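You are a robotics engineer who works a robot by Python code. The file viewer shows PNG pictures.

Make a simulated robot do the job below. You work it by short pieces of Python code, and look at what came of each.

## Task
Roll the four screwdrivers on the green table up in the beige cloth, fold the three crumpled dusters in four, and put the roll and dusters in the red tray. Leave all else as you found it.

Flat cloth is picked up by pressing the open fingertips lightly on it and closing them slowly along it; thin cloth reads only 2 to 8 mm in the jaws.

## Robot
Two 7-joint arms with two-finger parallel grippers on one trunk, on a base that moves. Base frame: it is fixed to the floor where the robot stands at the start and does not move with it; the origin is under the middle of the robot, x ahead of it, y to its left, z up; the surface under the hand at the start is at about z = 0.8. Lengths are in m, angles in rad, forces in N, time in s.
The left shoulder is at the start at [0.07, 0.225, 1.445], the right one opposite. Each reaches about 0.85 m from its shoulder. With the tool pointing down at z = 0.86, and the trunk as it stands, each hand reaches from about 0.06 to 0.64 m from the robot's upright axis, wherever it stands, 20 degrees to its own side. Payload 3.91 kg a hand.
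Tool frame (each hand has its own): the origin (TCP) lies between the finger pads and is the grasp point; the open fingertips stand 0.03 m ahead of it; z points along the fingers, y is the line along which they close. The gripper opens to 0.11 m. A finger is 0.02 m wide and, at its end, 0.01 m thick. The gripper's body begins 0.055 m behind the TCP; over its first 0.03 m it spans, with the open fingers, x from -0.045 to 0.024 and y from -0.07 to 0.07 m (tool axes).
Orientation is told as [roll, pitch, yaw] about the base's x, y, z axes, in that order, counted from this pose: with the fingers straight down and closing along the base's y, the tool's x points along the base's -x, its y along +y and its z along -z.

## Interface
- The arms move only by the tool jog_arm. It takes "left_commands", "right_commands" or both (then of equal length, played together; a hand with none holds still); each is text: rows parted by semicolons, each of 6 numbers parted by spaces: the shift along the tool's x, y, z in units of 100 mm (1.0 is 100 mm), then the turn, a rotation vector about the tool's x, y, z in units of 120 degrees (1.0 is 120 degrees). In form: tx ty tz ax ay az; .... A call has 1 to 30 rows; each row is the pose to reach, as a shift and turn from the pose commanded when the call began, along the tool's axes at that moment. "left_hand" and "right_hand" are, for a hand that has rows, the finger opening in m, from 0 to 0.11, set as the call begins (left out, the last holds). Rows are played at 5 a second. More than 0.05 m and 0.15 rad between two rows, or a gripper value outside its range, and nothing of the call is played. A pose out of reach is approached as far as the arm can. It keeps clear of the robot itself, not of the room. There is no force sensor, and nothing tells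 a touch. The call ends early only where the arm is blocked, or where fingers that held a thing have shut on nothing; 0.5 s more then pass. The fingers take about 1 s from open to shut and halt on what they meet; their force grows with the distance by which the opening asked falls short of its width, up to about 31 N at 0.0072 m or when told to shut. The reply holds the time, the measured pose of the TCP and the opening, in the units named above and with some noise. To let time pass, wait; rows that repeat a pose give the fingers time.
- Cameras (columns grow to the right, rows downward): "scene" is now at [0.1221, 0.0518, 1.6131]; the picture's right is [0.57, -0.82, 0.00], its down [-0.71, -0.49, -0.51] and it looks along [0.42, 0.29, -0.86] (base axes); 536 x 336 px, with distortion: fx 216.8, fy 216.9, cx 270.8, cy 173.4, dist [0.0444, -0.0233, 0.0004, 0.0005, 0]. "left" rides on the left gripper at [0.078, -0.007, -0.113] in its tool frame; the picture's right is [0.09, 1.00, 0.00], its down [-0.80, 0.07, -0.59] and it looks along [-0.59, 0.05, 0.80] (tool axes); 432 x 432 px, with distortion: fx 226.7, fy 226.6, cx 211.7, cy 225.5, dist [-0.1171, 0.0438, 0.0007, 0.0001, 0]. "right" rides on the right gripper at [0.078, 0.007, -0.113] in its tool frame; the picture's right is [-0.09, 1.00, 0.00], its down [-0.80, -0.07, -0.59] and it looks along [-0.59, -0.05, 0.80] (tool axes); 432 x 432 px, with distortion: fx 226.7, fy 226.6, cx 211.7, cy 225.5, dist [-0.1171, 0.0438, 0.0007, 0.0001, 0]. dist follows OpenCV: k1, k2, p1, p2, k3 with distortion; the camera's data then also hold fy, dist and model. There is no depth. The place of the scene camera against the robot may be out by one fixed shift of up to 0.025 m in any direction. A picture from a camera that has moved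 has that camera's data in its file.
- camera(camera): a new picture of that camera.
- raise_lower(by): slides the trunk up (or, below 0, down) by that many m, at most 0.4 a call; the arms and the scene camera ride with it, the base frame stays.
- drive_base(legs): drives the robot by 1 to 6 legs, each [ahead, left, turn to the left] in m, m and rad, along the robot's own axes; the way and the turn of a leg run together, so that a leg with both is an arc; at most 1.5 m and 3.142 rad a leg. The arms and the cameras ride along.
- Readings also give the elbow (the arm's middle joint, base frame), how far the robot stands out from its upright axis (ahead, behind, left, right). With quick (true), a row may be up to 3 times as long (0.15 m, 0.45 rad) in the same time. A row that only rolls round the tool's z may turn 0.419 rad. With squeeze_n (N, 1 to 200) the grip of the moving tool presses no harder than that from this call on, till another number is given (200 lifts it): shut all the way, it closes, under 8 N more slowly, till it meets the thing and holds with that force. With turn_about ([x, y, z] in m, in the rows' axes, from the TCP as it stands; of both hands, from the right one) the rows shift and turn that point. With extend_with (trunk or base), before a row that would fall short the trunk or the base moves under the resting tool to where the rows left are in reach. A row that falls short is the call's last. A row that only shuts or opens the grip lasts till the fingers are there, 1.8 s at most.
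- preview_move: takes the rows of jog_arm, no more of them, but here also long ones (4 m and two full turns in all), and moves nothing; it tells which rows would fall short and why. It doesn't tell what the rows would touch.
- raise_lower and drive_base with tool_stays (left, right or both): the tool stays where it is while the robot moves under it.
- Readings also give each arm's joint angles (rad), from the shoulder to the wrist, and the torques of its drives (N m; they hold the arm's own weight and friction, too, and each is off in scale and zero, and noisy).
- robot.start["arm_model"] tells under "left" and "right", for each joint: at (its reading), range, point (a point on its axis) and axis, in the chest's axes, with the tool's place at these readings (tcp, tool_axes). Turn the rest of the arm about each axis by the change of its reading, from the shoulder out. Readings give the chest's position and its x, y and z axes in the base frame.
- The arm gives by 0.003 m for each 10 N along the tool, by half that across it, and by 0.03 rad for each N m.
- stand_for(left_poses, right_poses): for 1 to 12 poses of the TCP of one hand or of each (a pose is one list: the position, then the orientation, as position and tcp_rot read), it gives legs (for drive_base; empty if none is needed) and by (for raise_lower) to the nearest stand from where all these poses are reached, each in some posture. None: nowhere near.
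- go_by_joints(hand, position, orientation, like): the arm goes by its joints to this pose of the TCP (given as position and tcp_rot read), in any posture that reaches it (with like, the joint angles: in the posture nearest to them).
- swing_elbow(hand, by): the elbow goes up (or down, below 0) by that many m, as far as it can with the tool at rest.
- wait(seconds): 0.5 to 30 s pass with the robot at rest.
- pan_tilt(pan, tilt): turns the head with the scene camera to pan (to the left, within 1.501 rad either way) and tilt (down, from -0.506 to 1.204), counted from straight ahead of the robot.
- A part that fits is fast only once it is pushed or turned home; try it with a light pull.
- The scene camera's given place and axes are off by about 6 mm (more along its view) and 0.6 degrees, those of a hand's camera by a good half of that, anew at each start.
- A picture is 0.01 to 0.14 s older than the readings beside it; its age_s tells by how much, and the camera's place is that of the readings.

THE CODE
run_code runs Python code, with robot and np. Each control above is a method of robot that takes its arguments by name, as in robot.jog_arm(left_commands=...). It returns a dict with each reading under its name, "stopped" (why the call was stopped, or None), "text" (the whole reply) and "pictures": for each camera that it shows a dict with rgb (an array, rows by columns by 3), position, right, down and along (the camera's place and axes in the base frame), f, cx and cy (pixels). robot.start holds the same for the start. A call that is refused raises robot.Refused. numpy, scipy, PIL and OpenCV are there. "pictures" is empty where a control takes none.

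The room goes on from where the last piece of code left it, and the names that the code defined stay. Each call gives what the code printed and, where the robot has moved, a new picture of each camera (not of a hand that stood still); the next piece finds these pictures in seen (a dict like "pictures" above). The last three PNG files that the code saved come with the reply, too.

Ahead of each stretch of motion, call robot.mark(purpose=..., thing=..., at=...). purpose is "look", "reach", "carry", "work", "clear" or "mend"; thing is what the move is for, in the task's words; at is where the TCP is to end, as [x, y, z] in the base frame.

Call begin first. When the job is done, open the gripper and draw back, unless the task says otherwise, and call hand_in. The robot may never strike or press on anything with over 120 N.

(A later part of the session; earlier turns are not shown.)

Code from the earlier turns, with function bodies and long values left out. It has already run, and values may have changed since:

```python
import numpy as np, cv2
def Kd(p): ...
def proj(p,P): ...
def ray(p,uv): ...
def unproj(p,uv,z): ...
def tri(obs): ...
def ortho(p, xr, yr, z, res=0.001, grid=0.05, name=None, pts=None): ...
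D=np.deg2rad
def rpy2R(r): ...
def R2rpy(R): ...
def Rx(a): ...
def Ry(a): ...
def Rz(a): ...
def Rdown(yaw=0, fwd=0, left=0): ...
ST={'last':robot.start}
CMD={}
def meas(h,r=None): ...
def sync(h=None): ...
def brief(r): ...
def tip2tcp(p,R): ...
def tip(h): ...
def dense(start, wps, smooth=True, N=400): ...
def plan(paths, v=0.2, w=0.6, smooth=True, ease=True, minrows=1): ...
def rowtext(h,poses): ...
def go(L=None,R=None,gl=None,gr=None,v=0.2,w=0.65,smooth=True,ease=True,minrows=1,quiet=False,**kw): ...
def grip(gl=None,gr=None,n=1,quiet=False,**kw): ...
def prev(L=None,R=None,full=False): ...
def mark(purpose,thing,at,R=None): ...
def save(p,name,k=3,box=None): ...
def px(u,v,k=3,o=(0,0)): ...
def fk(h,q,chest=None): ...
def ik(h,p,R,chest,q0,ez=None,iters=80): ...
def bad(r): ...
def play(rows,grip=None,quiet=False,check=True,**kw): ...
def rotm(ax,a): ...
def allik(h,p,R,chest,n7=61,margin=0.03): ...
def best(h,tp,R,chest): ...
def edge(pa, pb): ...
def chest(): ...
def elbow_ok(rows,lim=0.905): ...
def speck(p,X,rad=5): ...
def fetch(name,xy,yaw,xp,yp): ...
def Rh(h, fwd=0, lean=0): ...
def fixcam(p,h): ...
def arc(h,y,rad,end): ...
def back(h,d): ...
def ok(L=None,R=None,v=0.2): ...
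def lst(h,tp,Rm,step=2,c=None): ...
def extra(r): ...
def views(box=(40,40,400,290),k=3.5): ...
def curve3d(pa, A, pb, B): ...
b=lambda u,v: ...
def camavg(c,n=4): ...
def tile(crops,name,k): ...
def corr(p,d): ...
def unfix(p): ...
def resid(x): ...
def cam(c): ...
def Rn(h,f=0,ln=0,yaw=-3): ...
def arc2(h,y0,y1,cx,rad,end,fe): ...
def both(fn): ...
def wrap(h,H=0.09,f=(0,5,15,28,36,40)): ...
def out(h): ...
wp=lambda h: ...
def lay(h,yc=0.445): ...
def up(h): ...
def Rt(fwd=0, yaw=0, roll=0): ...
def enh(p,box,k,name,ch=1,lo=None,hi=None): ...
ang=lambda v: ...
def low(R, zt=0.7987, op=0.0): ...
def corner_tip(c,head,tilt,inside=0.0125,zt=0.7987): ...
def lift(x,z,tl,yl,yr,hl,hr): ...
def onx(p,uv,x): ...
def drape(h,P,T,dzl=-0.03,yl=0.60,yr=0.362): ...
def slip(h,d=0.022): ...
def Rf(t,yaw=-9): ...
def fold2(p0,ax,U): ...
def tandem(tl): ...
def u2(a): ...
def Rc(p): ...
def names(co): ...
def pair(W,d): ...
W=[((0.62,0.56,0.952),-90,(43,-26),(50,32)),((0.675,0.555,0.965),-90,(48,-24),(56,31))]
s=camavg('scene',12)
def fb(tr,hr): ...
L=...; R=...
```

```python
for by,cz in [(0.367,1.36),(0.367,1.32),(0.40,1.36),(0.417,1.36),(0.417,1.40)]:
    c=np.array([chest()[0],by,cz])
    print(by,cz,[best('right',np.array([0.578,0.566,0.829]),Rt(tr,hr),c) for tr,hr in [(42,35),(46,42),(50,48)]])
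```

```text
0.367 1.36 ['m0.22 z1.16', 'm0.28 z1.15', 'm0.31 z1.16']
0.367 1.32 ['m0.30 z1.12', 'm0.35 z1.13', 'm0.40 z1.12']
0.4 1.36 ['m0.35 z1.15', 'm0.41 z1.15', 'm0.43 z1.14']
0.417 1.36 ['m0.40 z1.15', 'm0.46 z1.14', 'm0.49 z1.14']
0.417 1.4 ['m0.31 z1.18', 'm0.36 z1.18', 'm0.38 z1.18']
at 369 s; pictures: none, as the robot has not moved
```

```python
W=[((0.628,0.585,0.972),-90,(40,-27),(50,38))]
L,R=pair(W,0.098); print(ok(L,R))
mark('work','yellow duster',(0.574,0.664,0.829),Rt(32,-28))
go(L,R,v=0.1,w=0.5,quiet=True)
r=robot.raise_lower(by=-0.09); ST['last']=r; sync(); brief(r)
s=camavg('scene',12); ortho(s,(0.46,0.78),(0.42,0.76),0.802,0.0004,0.02,'a.png')
W=[((0.590,0.610,0.856),-88,(34,-28),(47,41)),((0.574,0.615,0.830),-86,(32,-28),(46,42))]
L,R=pair(W,0.098); print(ok(L,R))
```

```text
OK
t 372.2 stopped: None
  left [0.611, 0.6426, 0.9062] [0.1, 40.1, 153.1] open 0.003 err mm [0.0, 0.0, 0.0] elbow [0.254, 0.824, 1.287] q [1.285, 0.925, -1.983, 1.408, -0.206, -0.073, -1.6]
  right [0.6094, 0.5217, 0.9018] [0.0, 50.0, -141.9] open 0.0028 err mm [0.0, 0.0, 0.0] elbow [0.328, 0.157, 1.195] q [1.042, 0.026, -1.751, 0.976, -0.168, -0.403, -1.676]
OK
at 372 s; pictures: scene, right, left, a.png
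```

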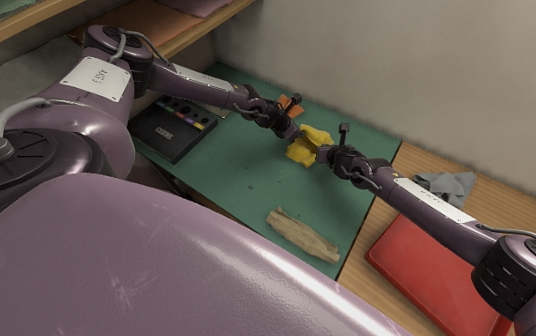

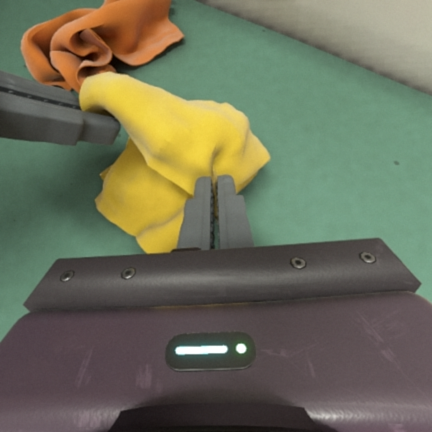

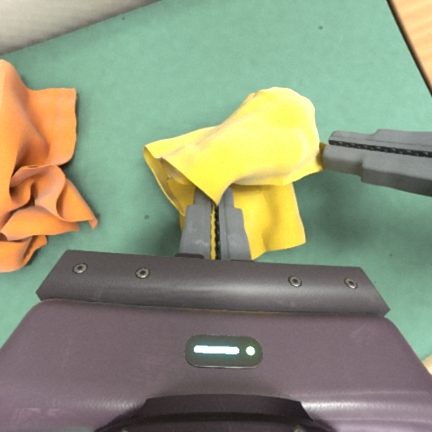

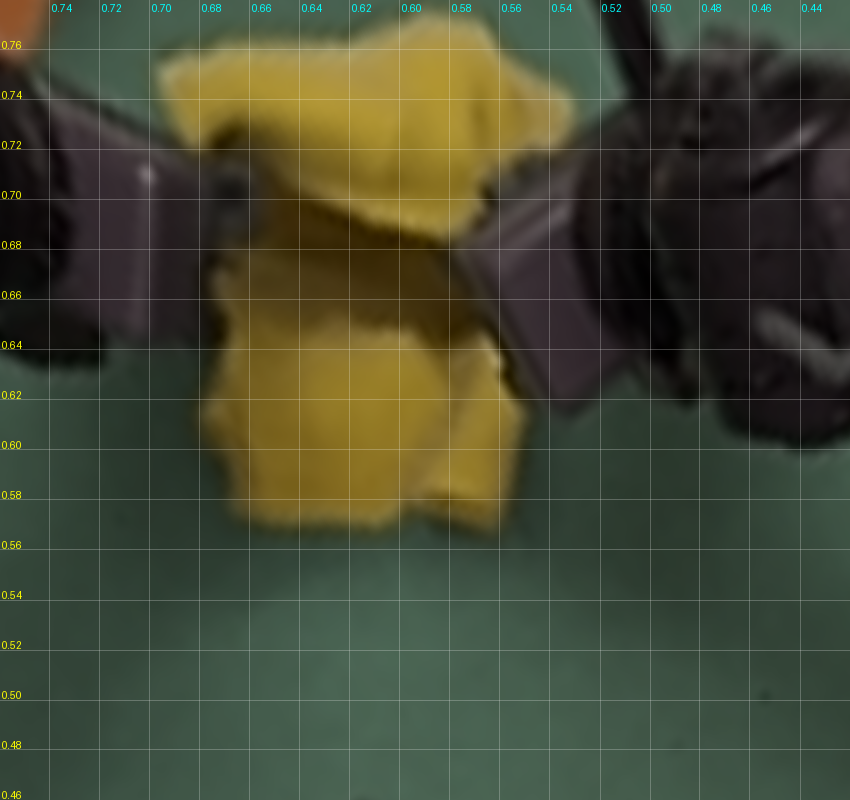

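```python
W=[((0.593,0.607,0.858),-88,(34,-28),(47,41)),((0.577,0.612,0.830),-86,(32,-28),(46,42))]
L,R=pair(W,0.098)
mark('work','yellow duster',L[-1][0],L[-1][1])
go(L,R,v=0.07,w=0.5)
l=camavg('left',6); r=camavg('right',6); s=camavg('scene',12); enh(l,(100,40,380,270),3.8,'a.png'); enh(r,(40,40,320,270),3.8,'b.png'); ortho(s,(0.46,0.78),(0.42,0.76),0.81,0.0004,0.02,'c.png')
```

```text
t 374.1 stopped: None
  left [0.5602, 0.6692, 0.8539] [0.0, 31.8, 152.1] open 0.003 err mm [0.7, 0.9, -1.5] elbow [0.247, 0.827, 1.278] q [1.232, 0.942, -2.028, 1.398, -0.258, -0.063, -1.628]
  right [0.564, 0.5483, 0.8494] [0.0, 46.0, -138.3] open 0.0028 err mm [-0.4, -0.4, -1.4] elbow [0.311, 0.188, 1.175] q [0.96, -0.079, -1.806, 0.857, -0.166, -0.367, -1.702]
at 374 s; pictures: scene, right, left, a.png, b.png, c.png
```

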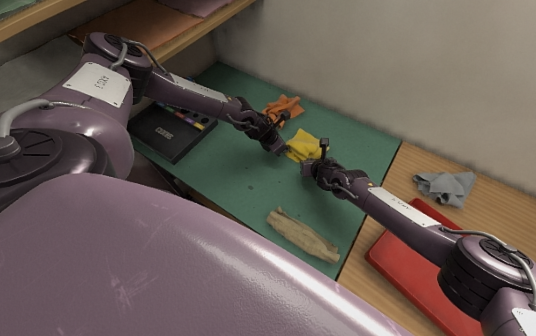

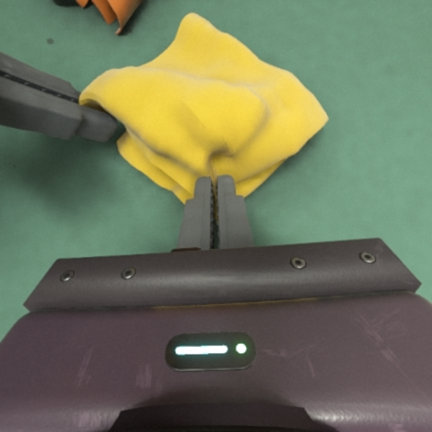

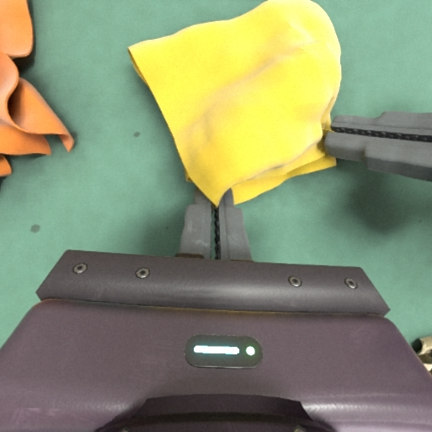

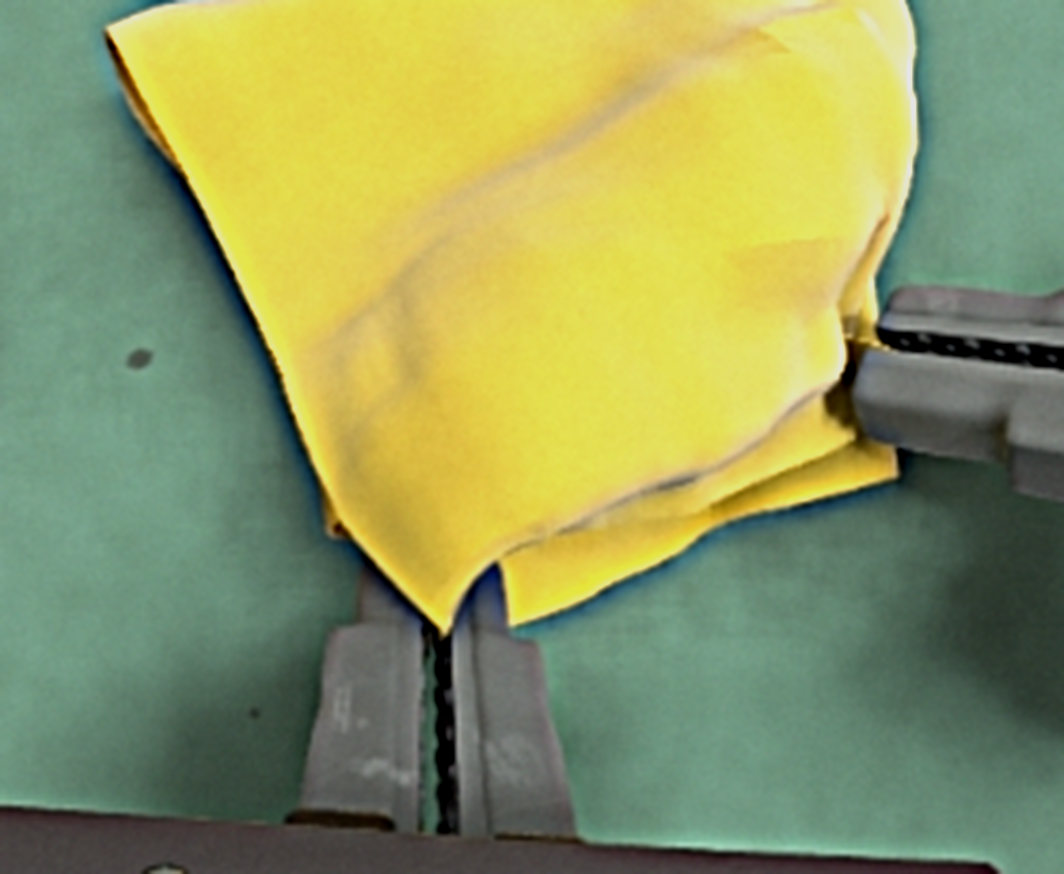

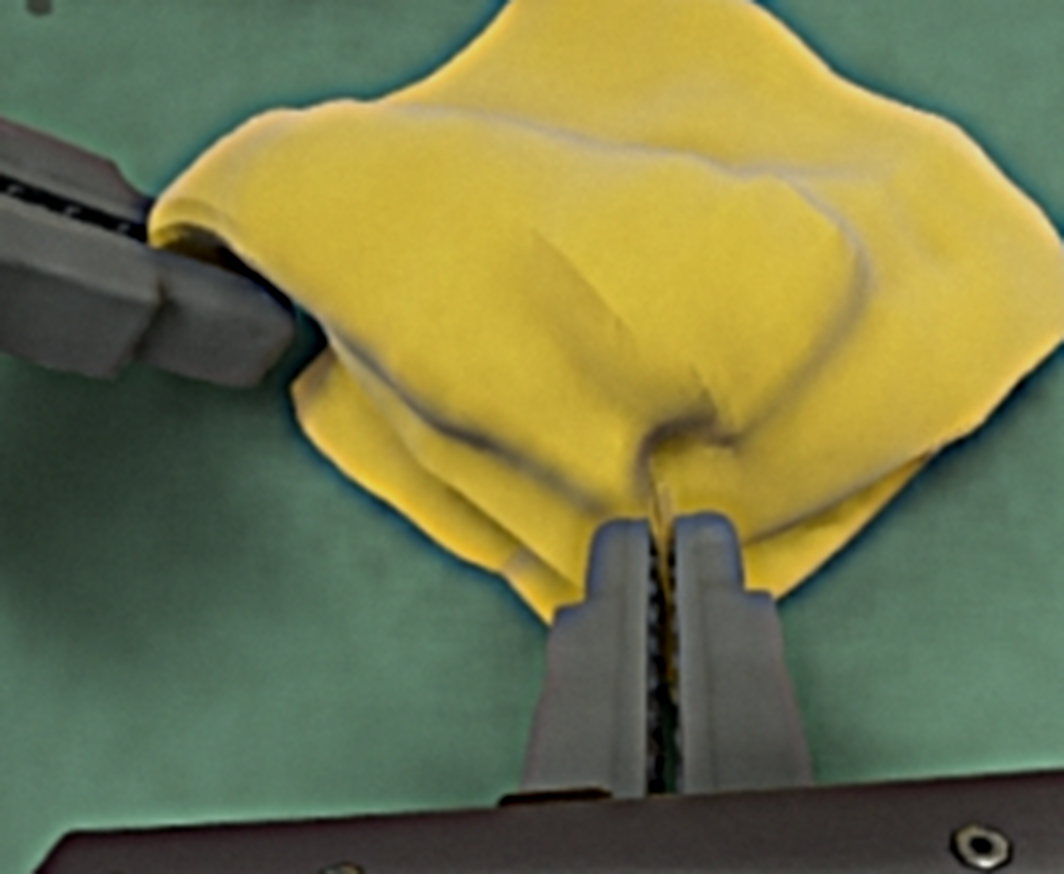

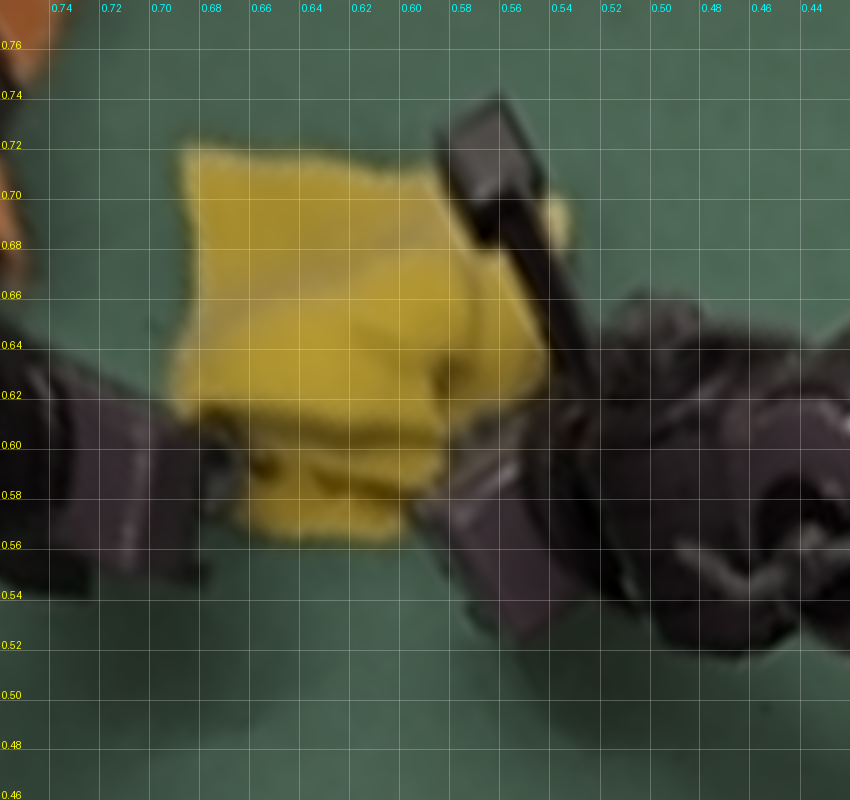

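```python
W=[((0.570,0.612,0.821),-87,(34,-28),(47,42))]
L,R=pair(W,0.100)
go(L,R,v=0.05,quiet=True)
mark('clear','yellow duster',(0.52,0.70,0.88),Rt(30,-20))
grip(0.022,0.022,quiet=True)
pl,pr=slip('left',0.028),slip('right',0.035)
L=[(pl,CMD['left'][1]),(pl+[-0.008,0.008,0.035],Rt(32,-24))]
R=[(pr,CMD['right'][1]),(pr+[-0.012,-0.012,0.035],Rt(45,40))]
go(L,R,v=0.08)
l=camavg('left',6); r=camavg('right',6); s=camavg('scene',12); l1,r1=l,r
enh(l,(100,20,380,250),3.8,'a.png'); enh(r,(60,10,340,240),3.8,'b.png'); ortho(s,(0.46,0.78),(0.42,0.76),0.81,0.0004,0.02,'c.png')
```

```text
t 378.0 stopped: None
  left [0.5203, 0.6886, 0.8863] [-0.2, 32.0, 156.3] open 0.0221 err mm [0.2, -0.9, -0.1] elbow [0.203, 0.859, 1.299] q [1.269, 1.136, -2.012, 1.63, -0.29, -0.169, -1.621]
  right [0.5182, 0.5109, 0.8819] [0.1, 44.9, -139.9] open 0.0216 err mm [-0.2, -2.1, -0.3] elbow [0.32, 0.117, 1.184] q [0.998, 0.159, -1.791, 1.295, -0.199, -0.59, -1.656]
at 378 s; pictures: scene, right, left, a.png, b.png, c.png
```

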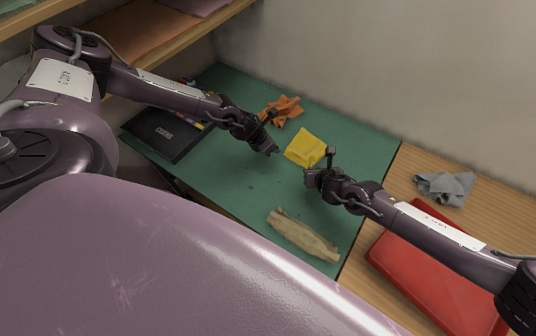

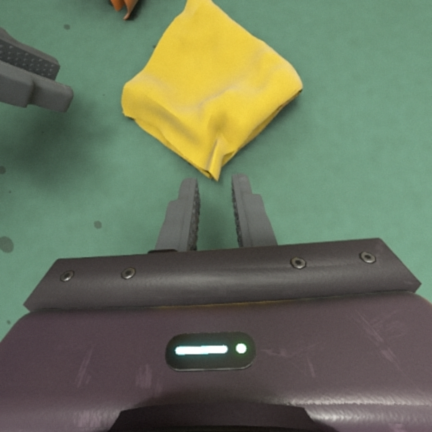

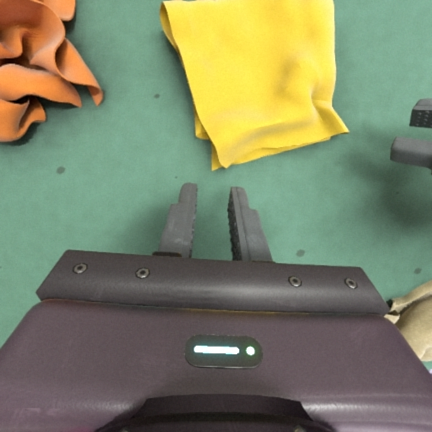

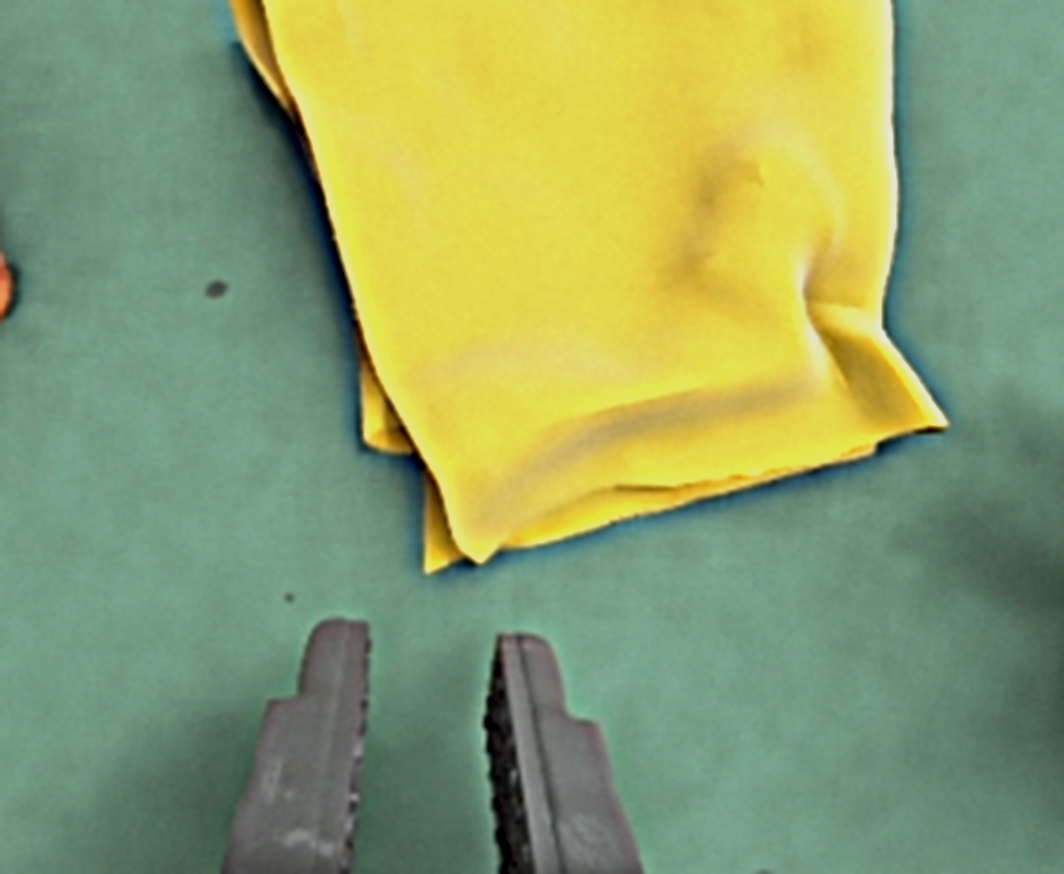

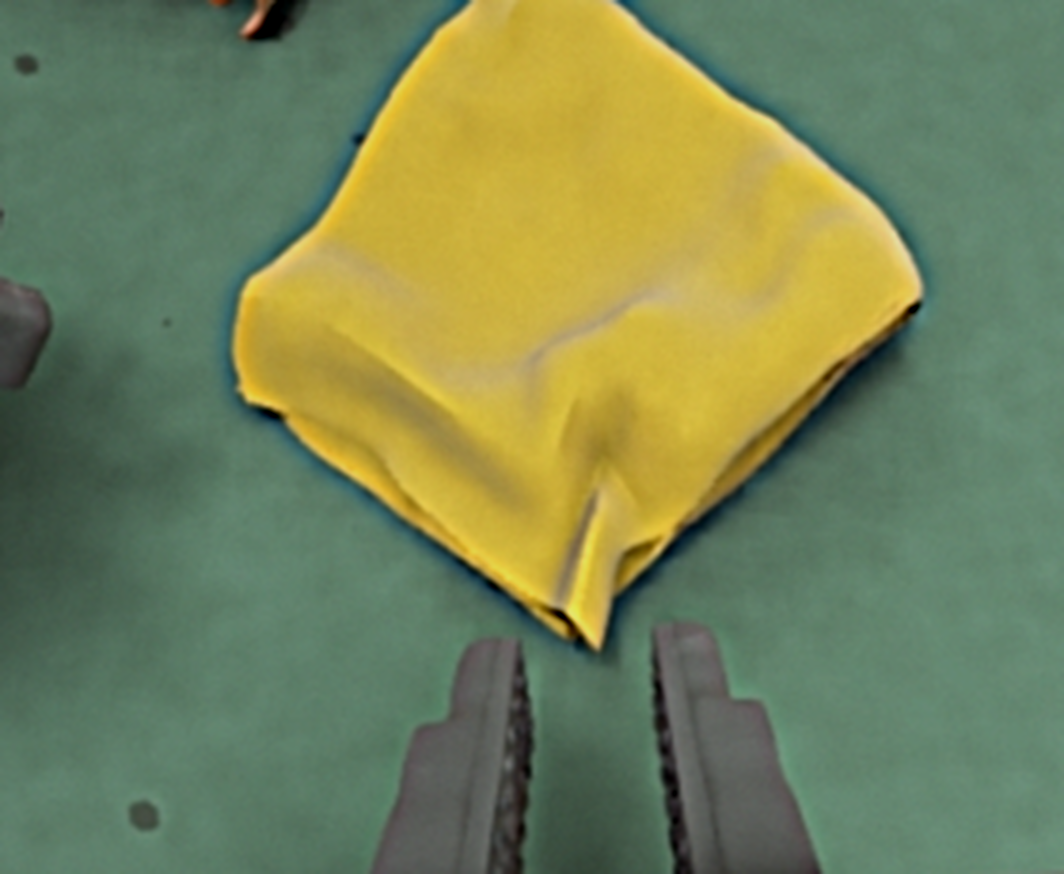

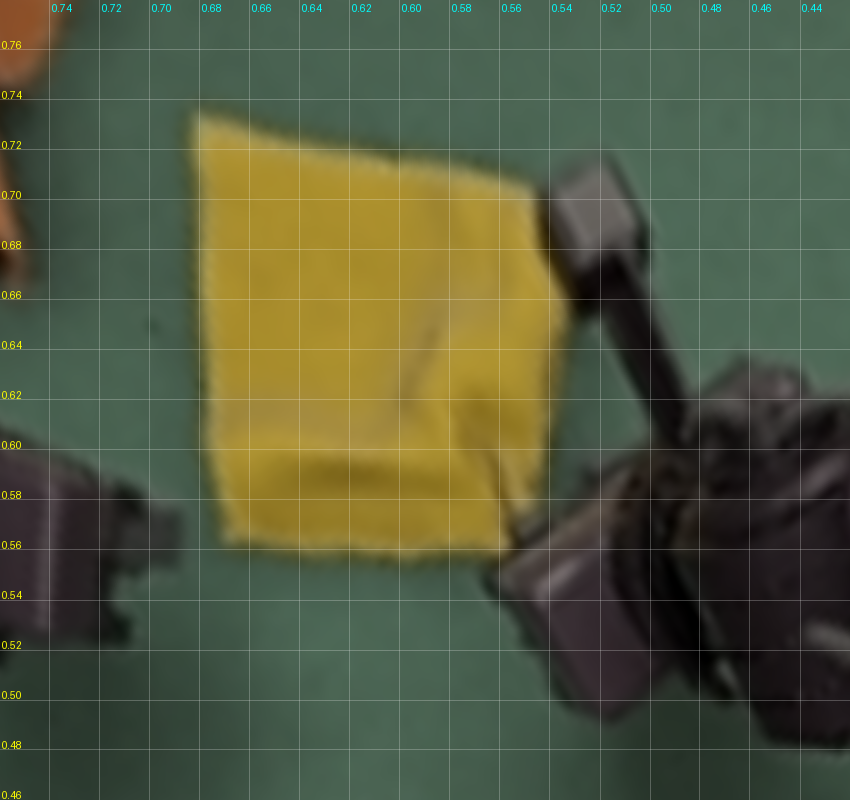

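```python
L=[((0.575,0.74,0.895),Rt(36,-6)),((0.655,0.79,0.89),Rt(44,10))]
R=[((0.50,0.44,0.90),Rt(42,42)),((0.47,0.27,0.93),Rt(35,45))]
rows=plan({'left':L},0.2); print(ok(L,R),np.round(max([elbow_ok([q]) for q in rows['left']]),3))
mark('reach','orange duster',L[-1][0],L[-1][1])
go(L,R,gl=0.035,gr=0.035,v=0.22,w=0.7)
l=camavg('left',12); l1=l; save(l,'a.png',4,(90,20,370,260)); enh(l,(130,50,330,230),5.5,'b.png')
```

```text
OK 0.867
t 380.7 stopped: None
  left [0.6338, 0.7858, 0.912] [-0.1, 43.9, -170.0] open 0.0352 err mm [-0.7, -0.6, 0.4] elbow [0.235, 0.837, 1.282] q [1.223, 0.998, -1.906, 1.302, -0.208, -0.363, -1.211]
  right [0.4579, 0.255, 0.954] [-0.2, 35.1, -135.1] open 0.0347 err mm [0.1, -2.8, -0.6] elbow [0.231, -0.099, 1.278] q [1.176, 1.012, -1.768, 2.002, -0.485, -0.407, -1.705]
at 381 s; pictures: scene, right, left, a.png, b.png
```

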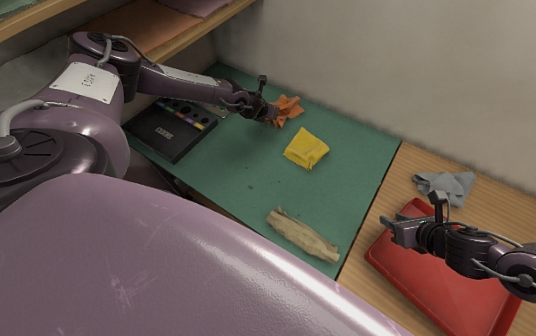

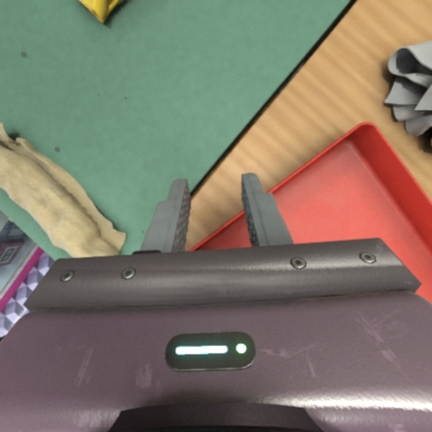

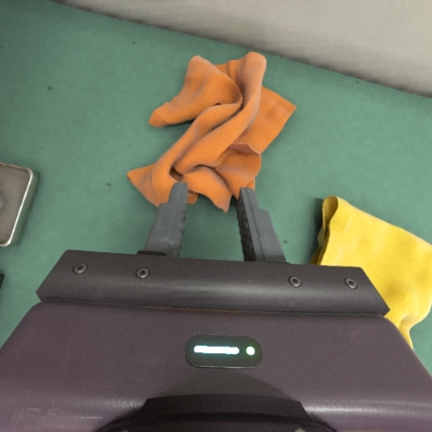

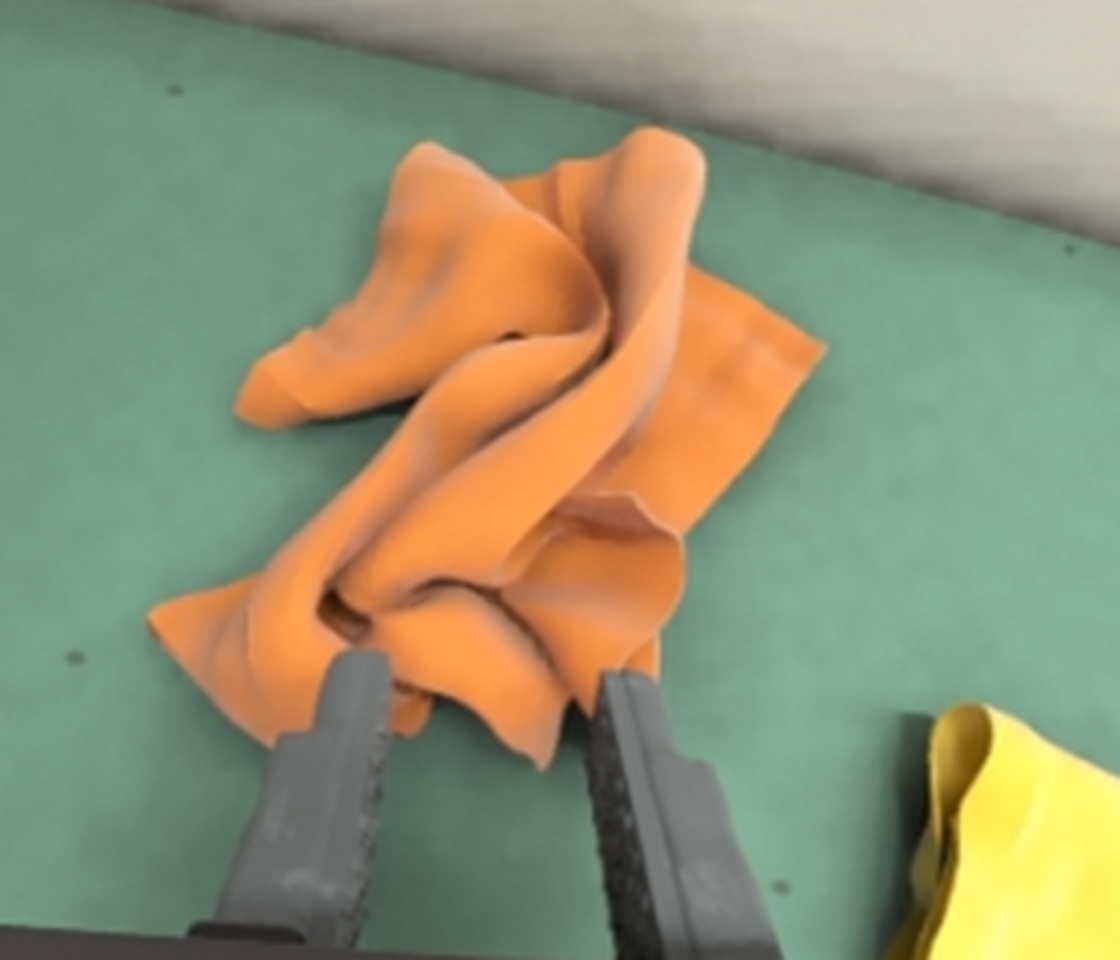

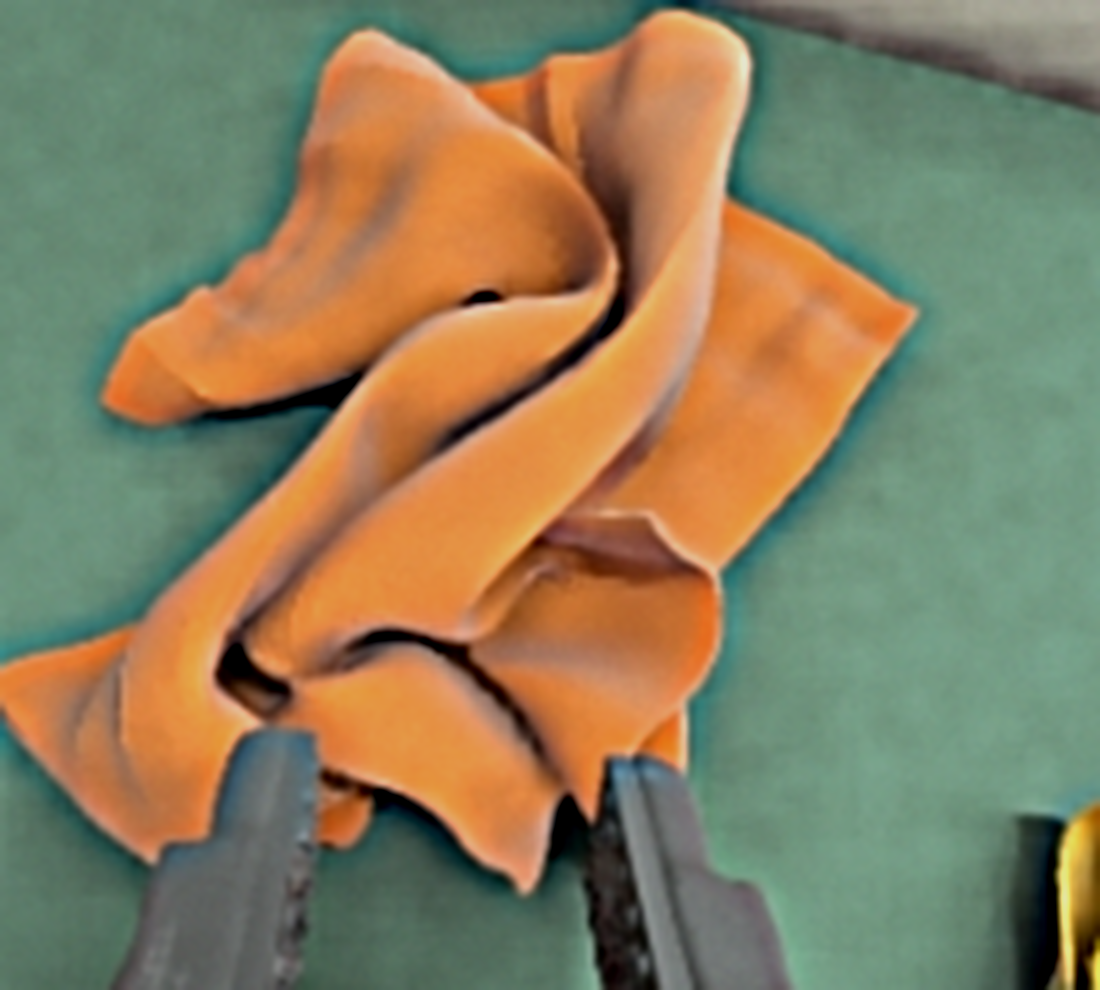

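```python
for uv in [(825,345),(150,615),(235,410),(545,770)]:
    print(uv,unproj(l1,px(*uv,4,(90,20)),0.802).round(3))
L=[((0.640,0.765,0.86),Rt(42,12)),((0.635,0.748,0.835),Rt(40,15))]
mark('reach','orange duster',L[-1][0],L[-1][1])
go(L,v=0.12)
l=camavg('left',12); l2=l; enh(l,(90,40,310,230),5,'a.png')
ortho(l2,(0.63,0.78),(0.70,0.86),0.802,0.0002,0.01,'b.png');ortho(l1,(0.63,0.78),(0.70,0.86),0.802,0.0002,0.01,'c.png'); print(l1['position'],l2['position'])
```

```text
(825, 345) [[0.821 0.715 0.802]]
(150, 615) [[0.681 0.89  0.802]]
(235, 410) [[0.748 0.885 0.802]]
(545, 770) [[0.665 0.771 0.802]]
t 382.7 stopped: None
  left [0.6157, 0.7427, 0.8582] [-0.4, 40.0, -165.3] open 0.0352 err mm [-0.7, -0.3, 0.2] elbow [0.255, 0.812, 1.253] q [1.122, 0.867, -1.878, 1.253, -0.257, -0.478, -1.089]
  right [0.4579, 0.2548, 0.9539] [-0.2, 35.1, -135.1] open 0.0347 err mm [0.1, -3.0, -0.7] elbow [0.231, -0.099, 1.278] q [1.176, 1.012, -1.768, 2.002, -0.485, -0.407, -1.705]
[0.61233986 0.79003912 1.04798789] [0.60292267 0.7470524  0.99518377]
at 383 s; pictures: scene, left, a.png, b.png, c.png
```

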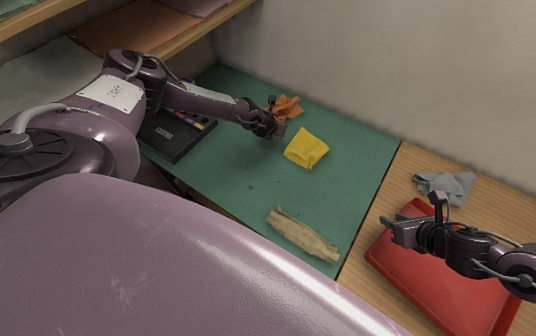

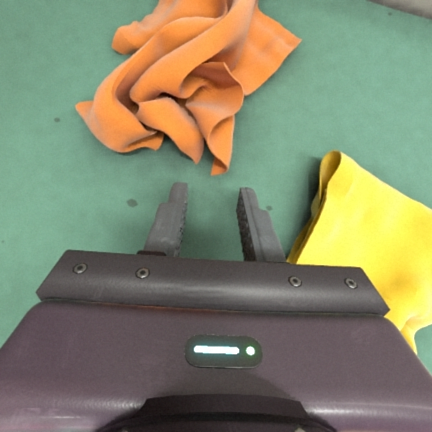

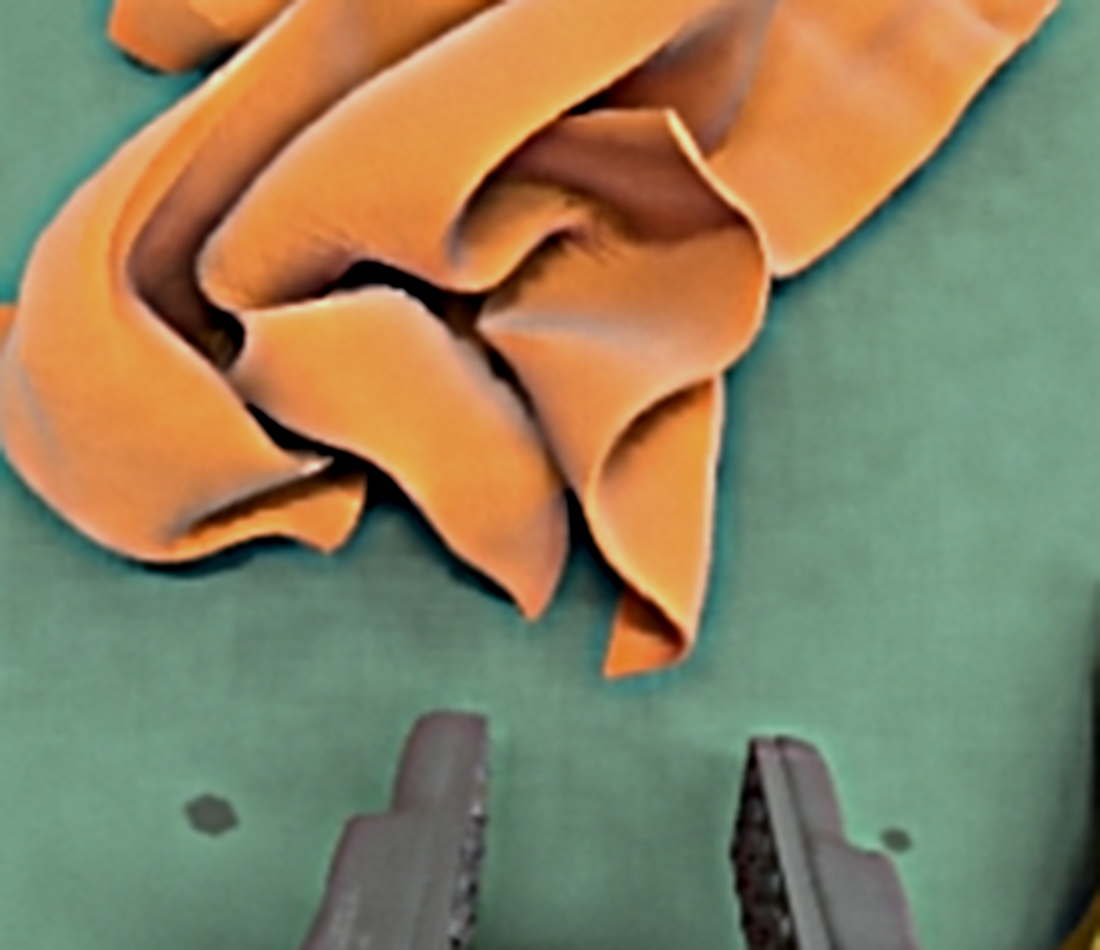

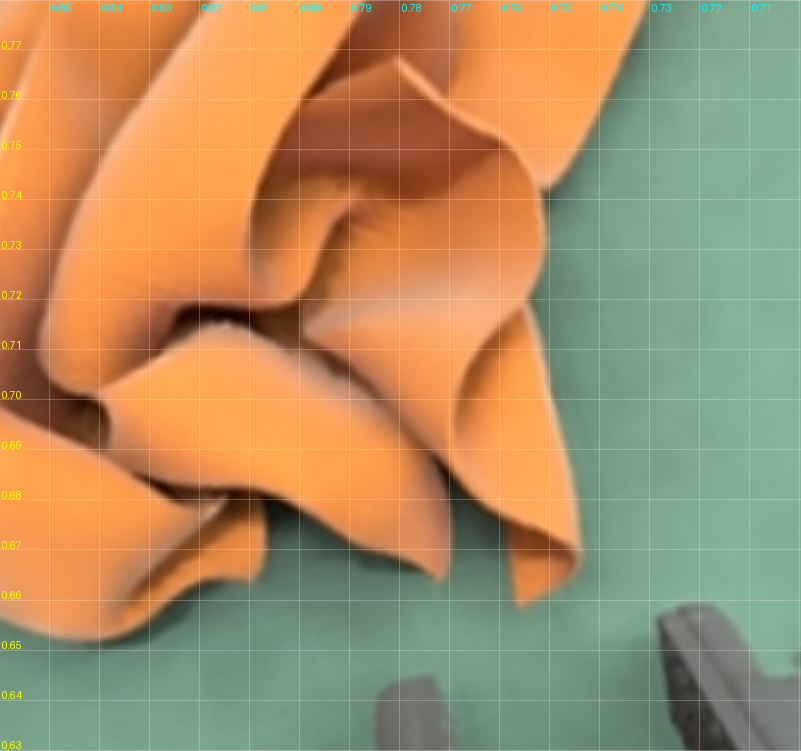

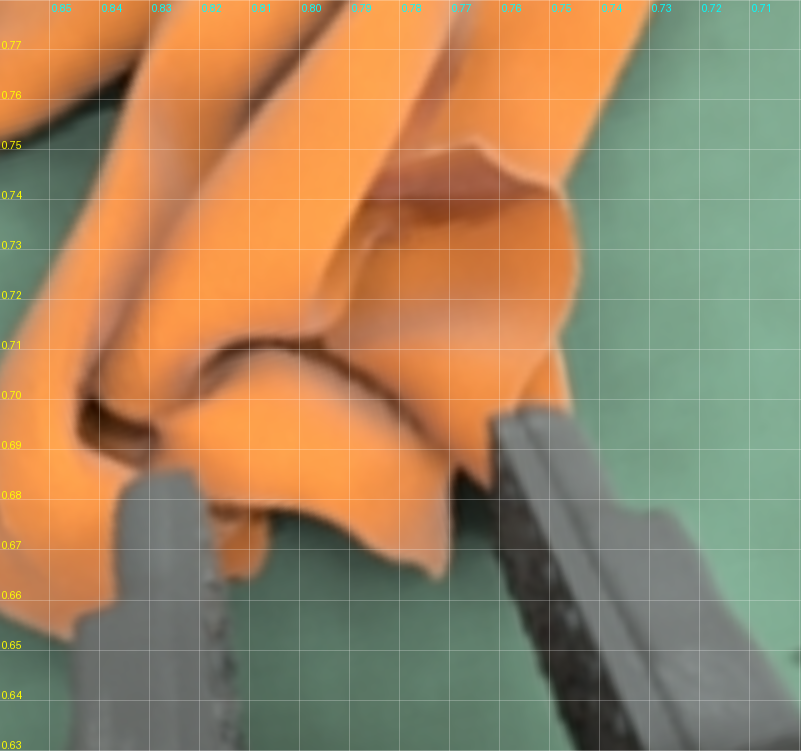

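```python
Rg=Rt(38,10); d=u2(10); e=np.array([0.6715,0.7495,0]); p=e+d*0.01*np.cos(D(38)); p[2]=low(Rg,0.7995)
L=[(p-0.022*d+[0,0,0.012],Rg),(p-0.007*d+[0,0,0.003],Rg),(p,Rg)]
print(ok(L))
mark('reach','orange duster',p,Rg)
go(L,gl=0.025,v=0.05)
l=camavg('left',6); enh(l,(130,100,300,250),6,'a.png')
```

```text
OK
t 384.9 stopped: None
  left [0.6604, 0.7478, 0.8298] [0.0, 38.0, -169.5] open 0.0251 err mm [-0.7, 0.1, 0.5] elbow [0.284, 0.767, 1.228] q [1.08, 0.674, -1.871, 0.883, -0.257, -0.236, -1.152]
  right [0.4577, 0.2544, 0.9539] [-0.2, 35.1, -135.1] open 0.0347 err mm [-0.1, -3.4, -0.7] elbow [0.231, -0.099, 1.278] q [1.176, 1.012, -1.768, 2.002, -0.485, -0.407, -1.705]
at 385 s; pictures: scene, left, a.png
```

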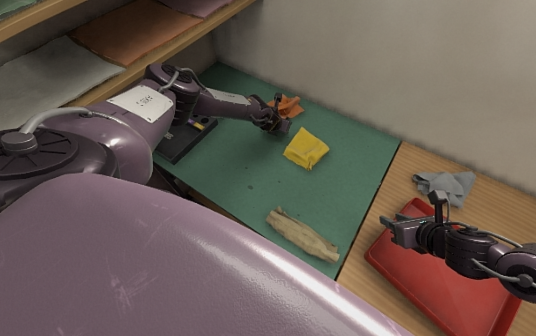

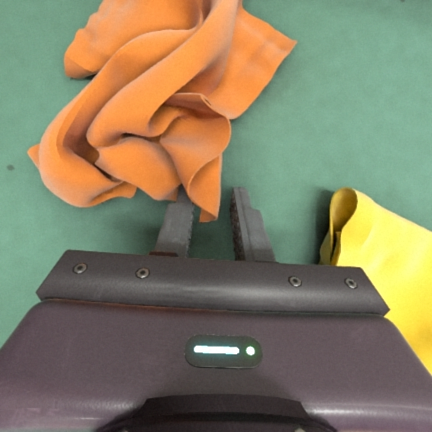

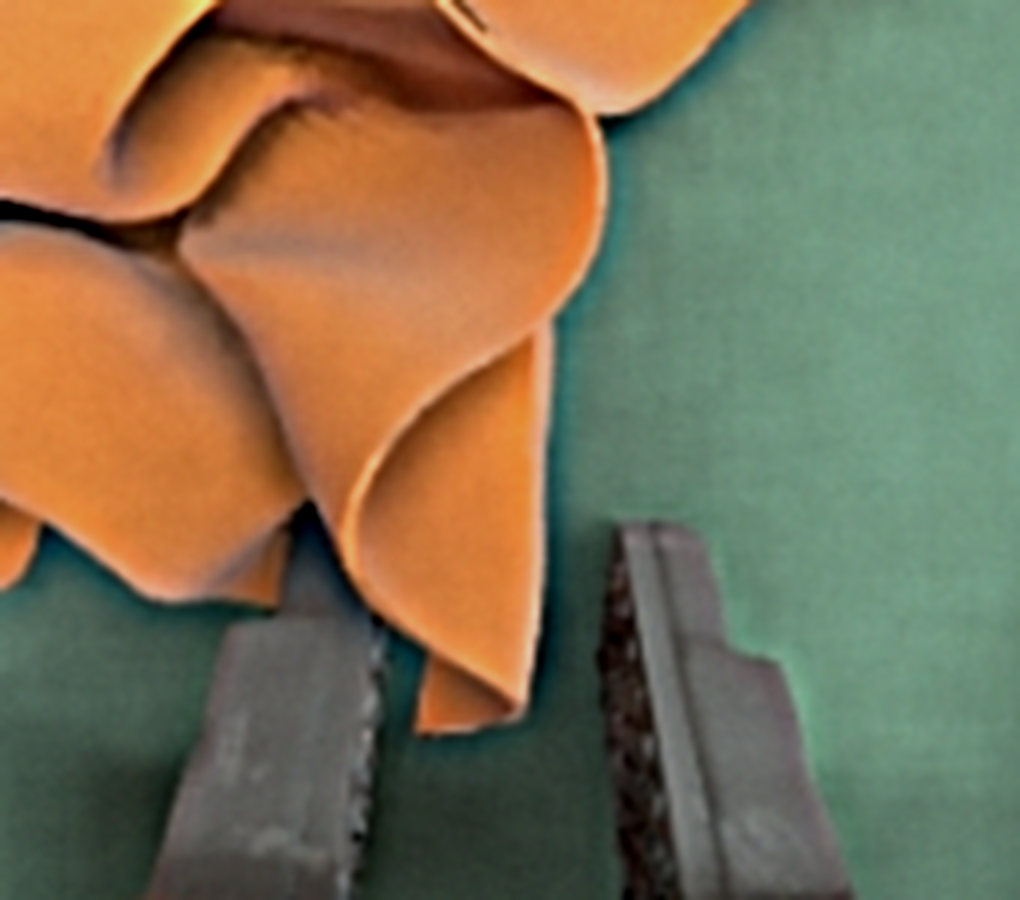

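```python
import inspect, time
brief(ST['last']); print(chest())
print(tip('left'),tip('right'))
ps=camavg('scene'); pl=camavg('left')
save(ps,'a.png',2.5); save(pl,'b.png',2)
ortho(ps,(0.2,0.95),(-0.2,1.1),0.8,res=0.001,name='c.png')
```

```text
t 384.9 stopped: None
  left [0.6604, 0.7478, 0.8298] [0.0, 38.0, -169.5] open 0.0251 err mm [-0.7, 0.1, 0.5] elbow [0.284, 0.767, 1.228] q [1.08, 0.674, -1.871, 0.883, -0.257, -0.236, -1.152]
  right [0.4577, 0.2544, 0.9539] [-0.2, 35.1, -135.1] open 0.0347 err mm [-0.1, -3.4, -0.7] elbow [0.231, -0.099, 1.278] q [1.176, 1.012, -1.768, 2.002, -0.485, -0.407, -1.705]
[0.0054 0.3697 1.3491]
[0.67926039 0.75086837 0.80565661] [0.47 0.27 0.93]
at 385 s; pictures: a.png, b.png, c.png
```

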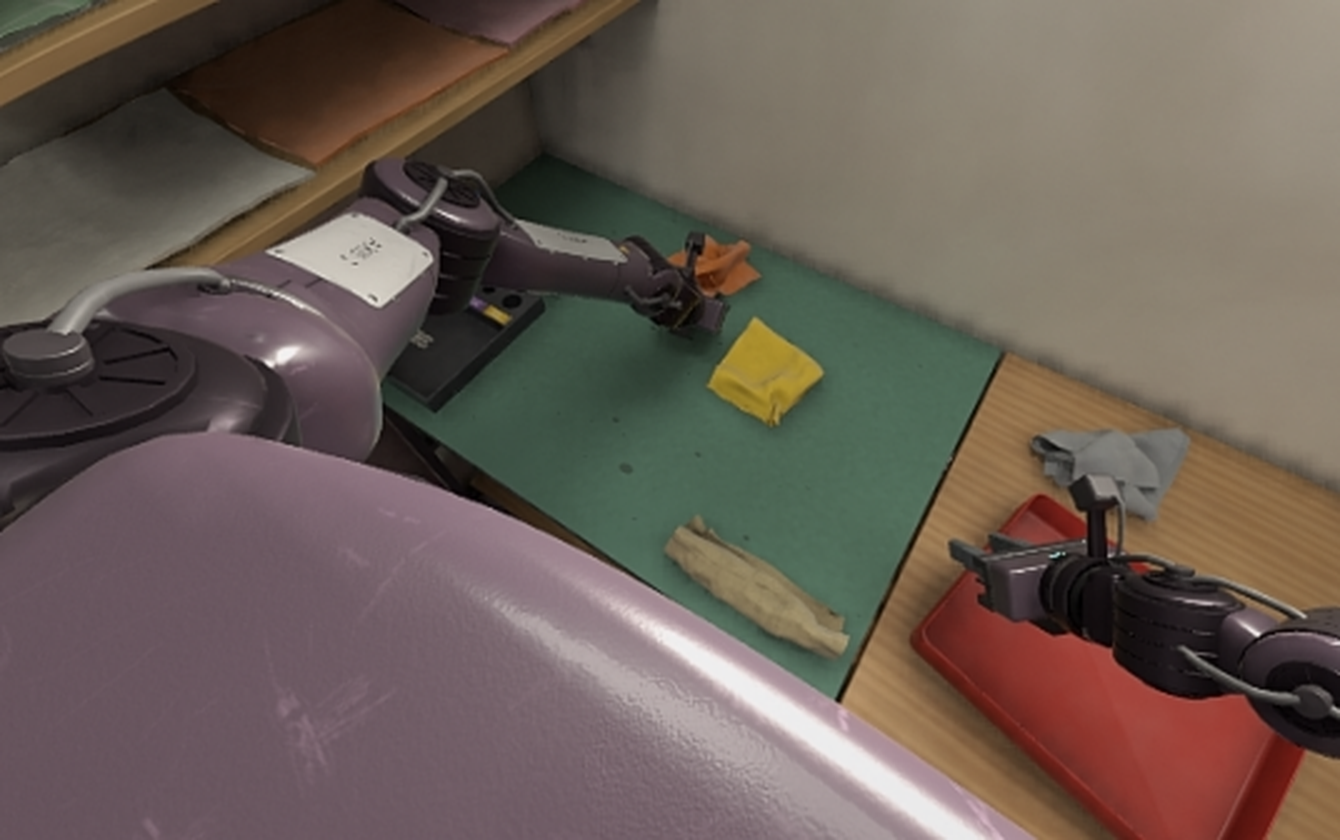

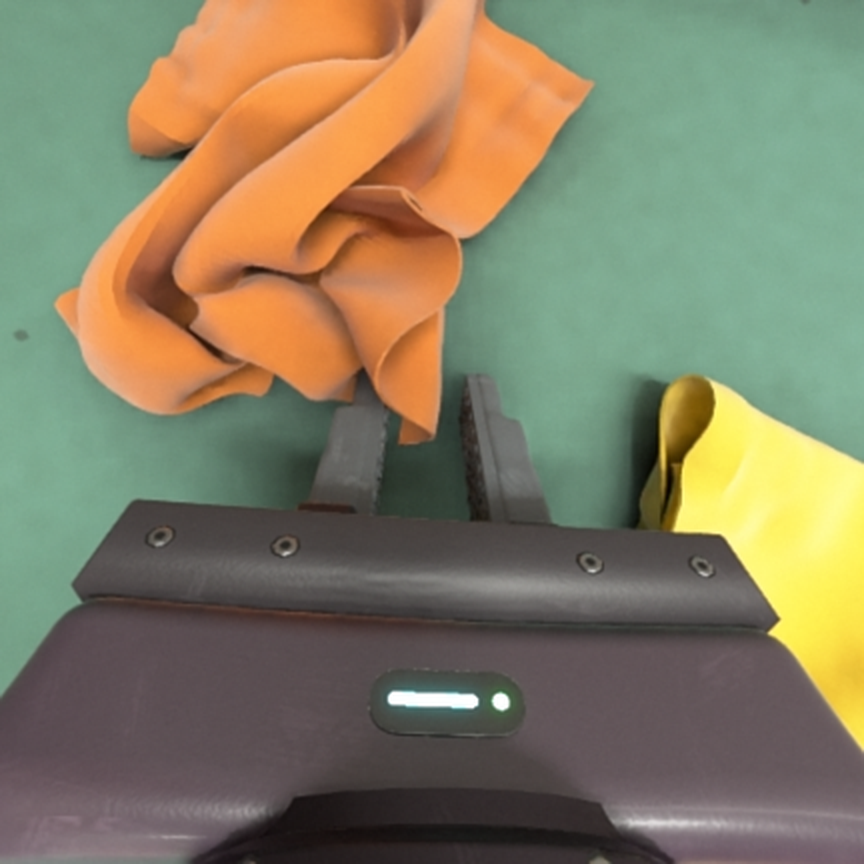

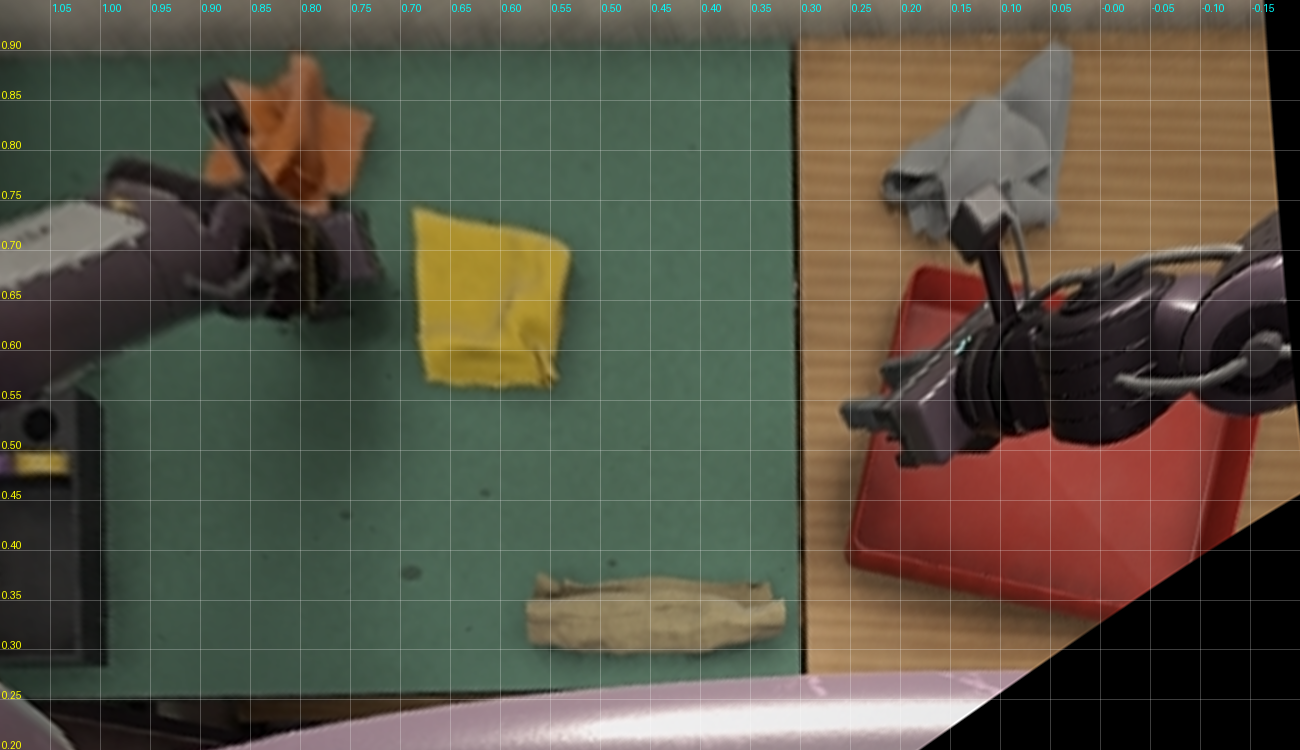

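```python
sync('right')
mark('reach','orange duster corner',tip('left'),CMD['left'][1])
r=grip(gl=0.0,n=2,squeeze_n=12)
pl=camavg('left'); save(pl,'b.png',2)
```

```text
t 387.4 stopped: None
  left [0.6605, 0.7468, 0.8298] [-0.1, 37.7, -169.9] open 0.0021 err mm [-0.6, -0.9, 0.5] elbow [0.285, 0.767, 1.228] q [1.082, 0.672, -1.873, 0.88, -0.262, -0.23, -1.155]
  right [0.4577, 0.2542, 0.9539] [-0.2, 35.1, -135.1] open 0.0347 err mm [0.0, -0.2, 0.0] elbow [0.231, -0.099, 1.278] q [1.176, 1.012, -1.768, 2.002, -0.485, -0.407, -1.705]
at 387 s; pictures: scene, left, b.png
```

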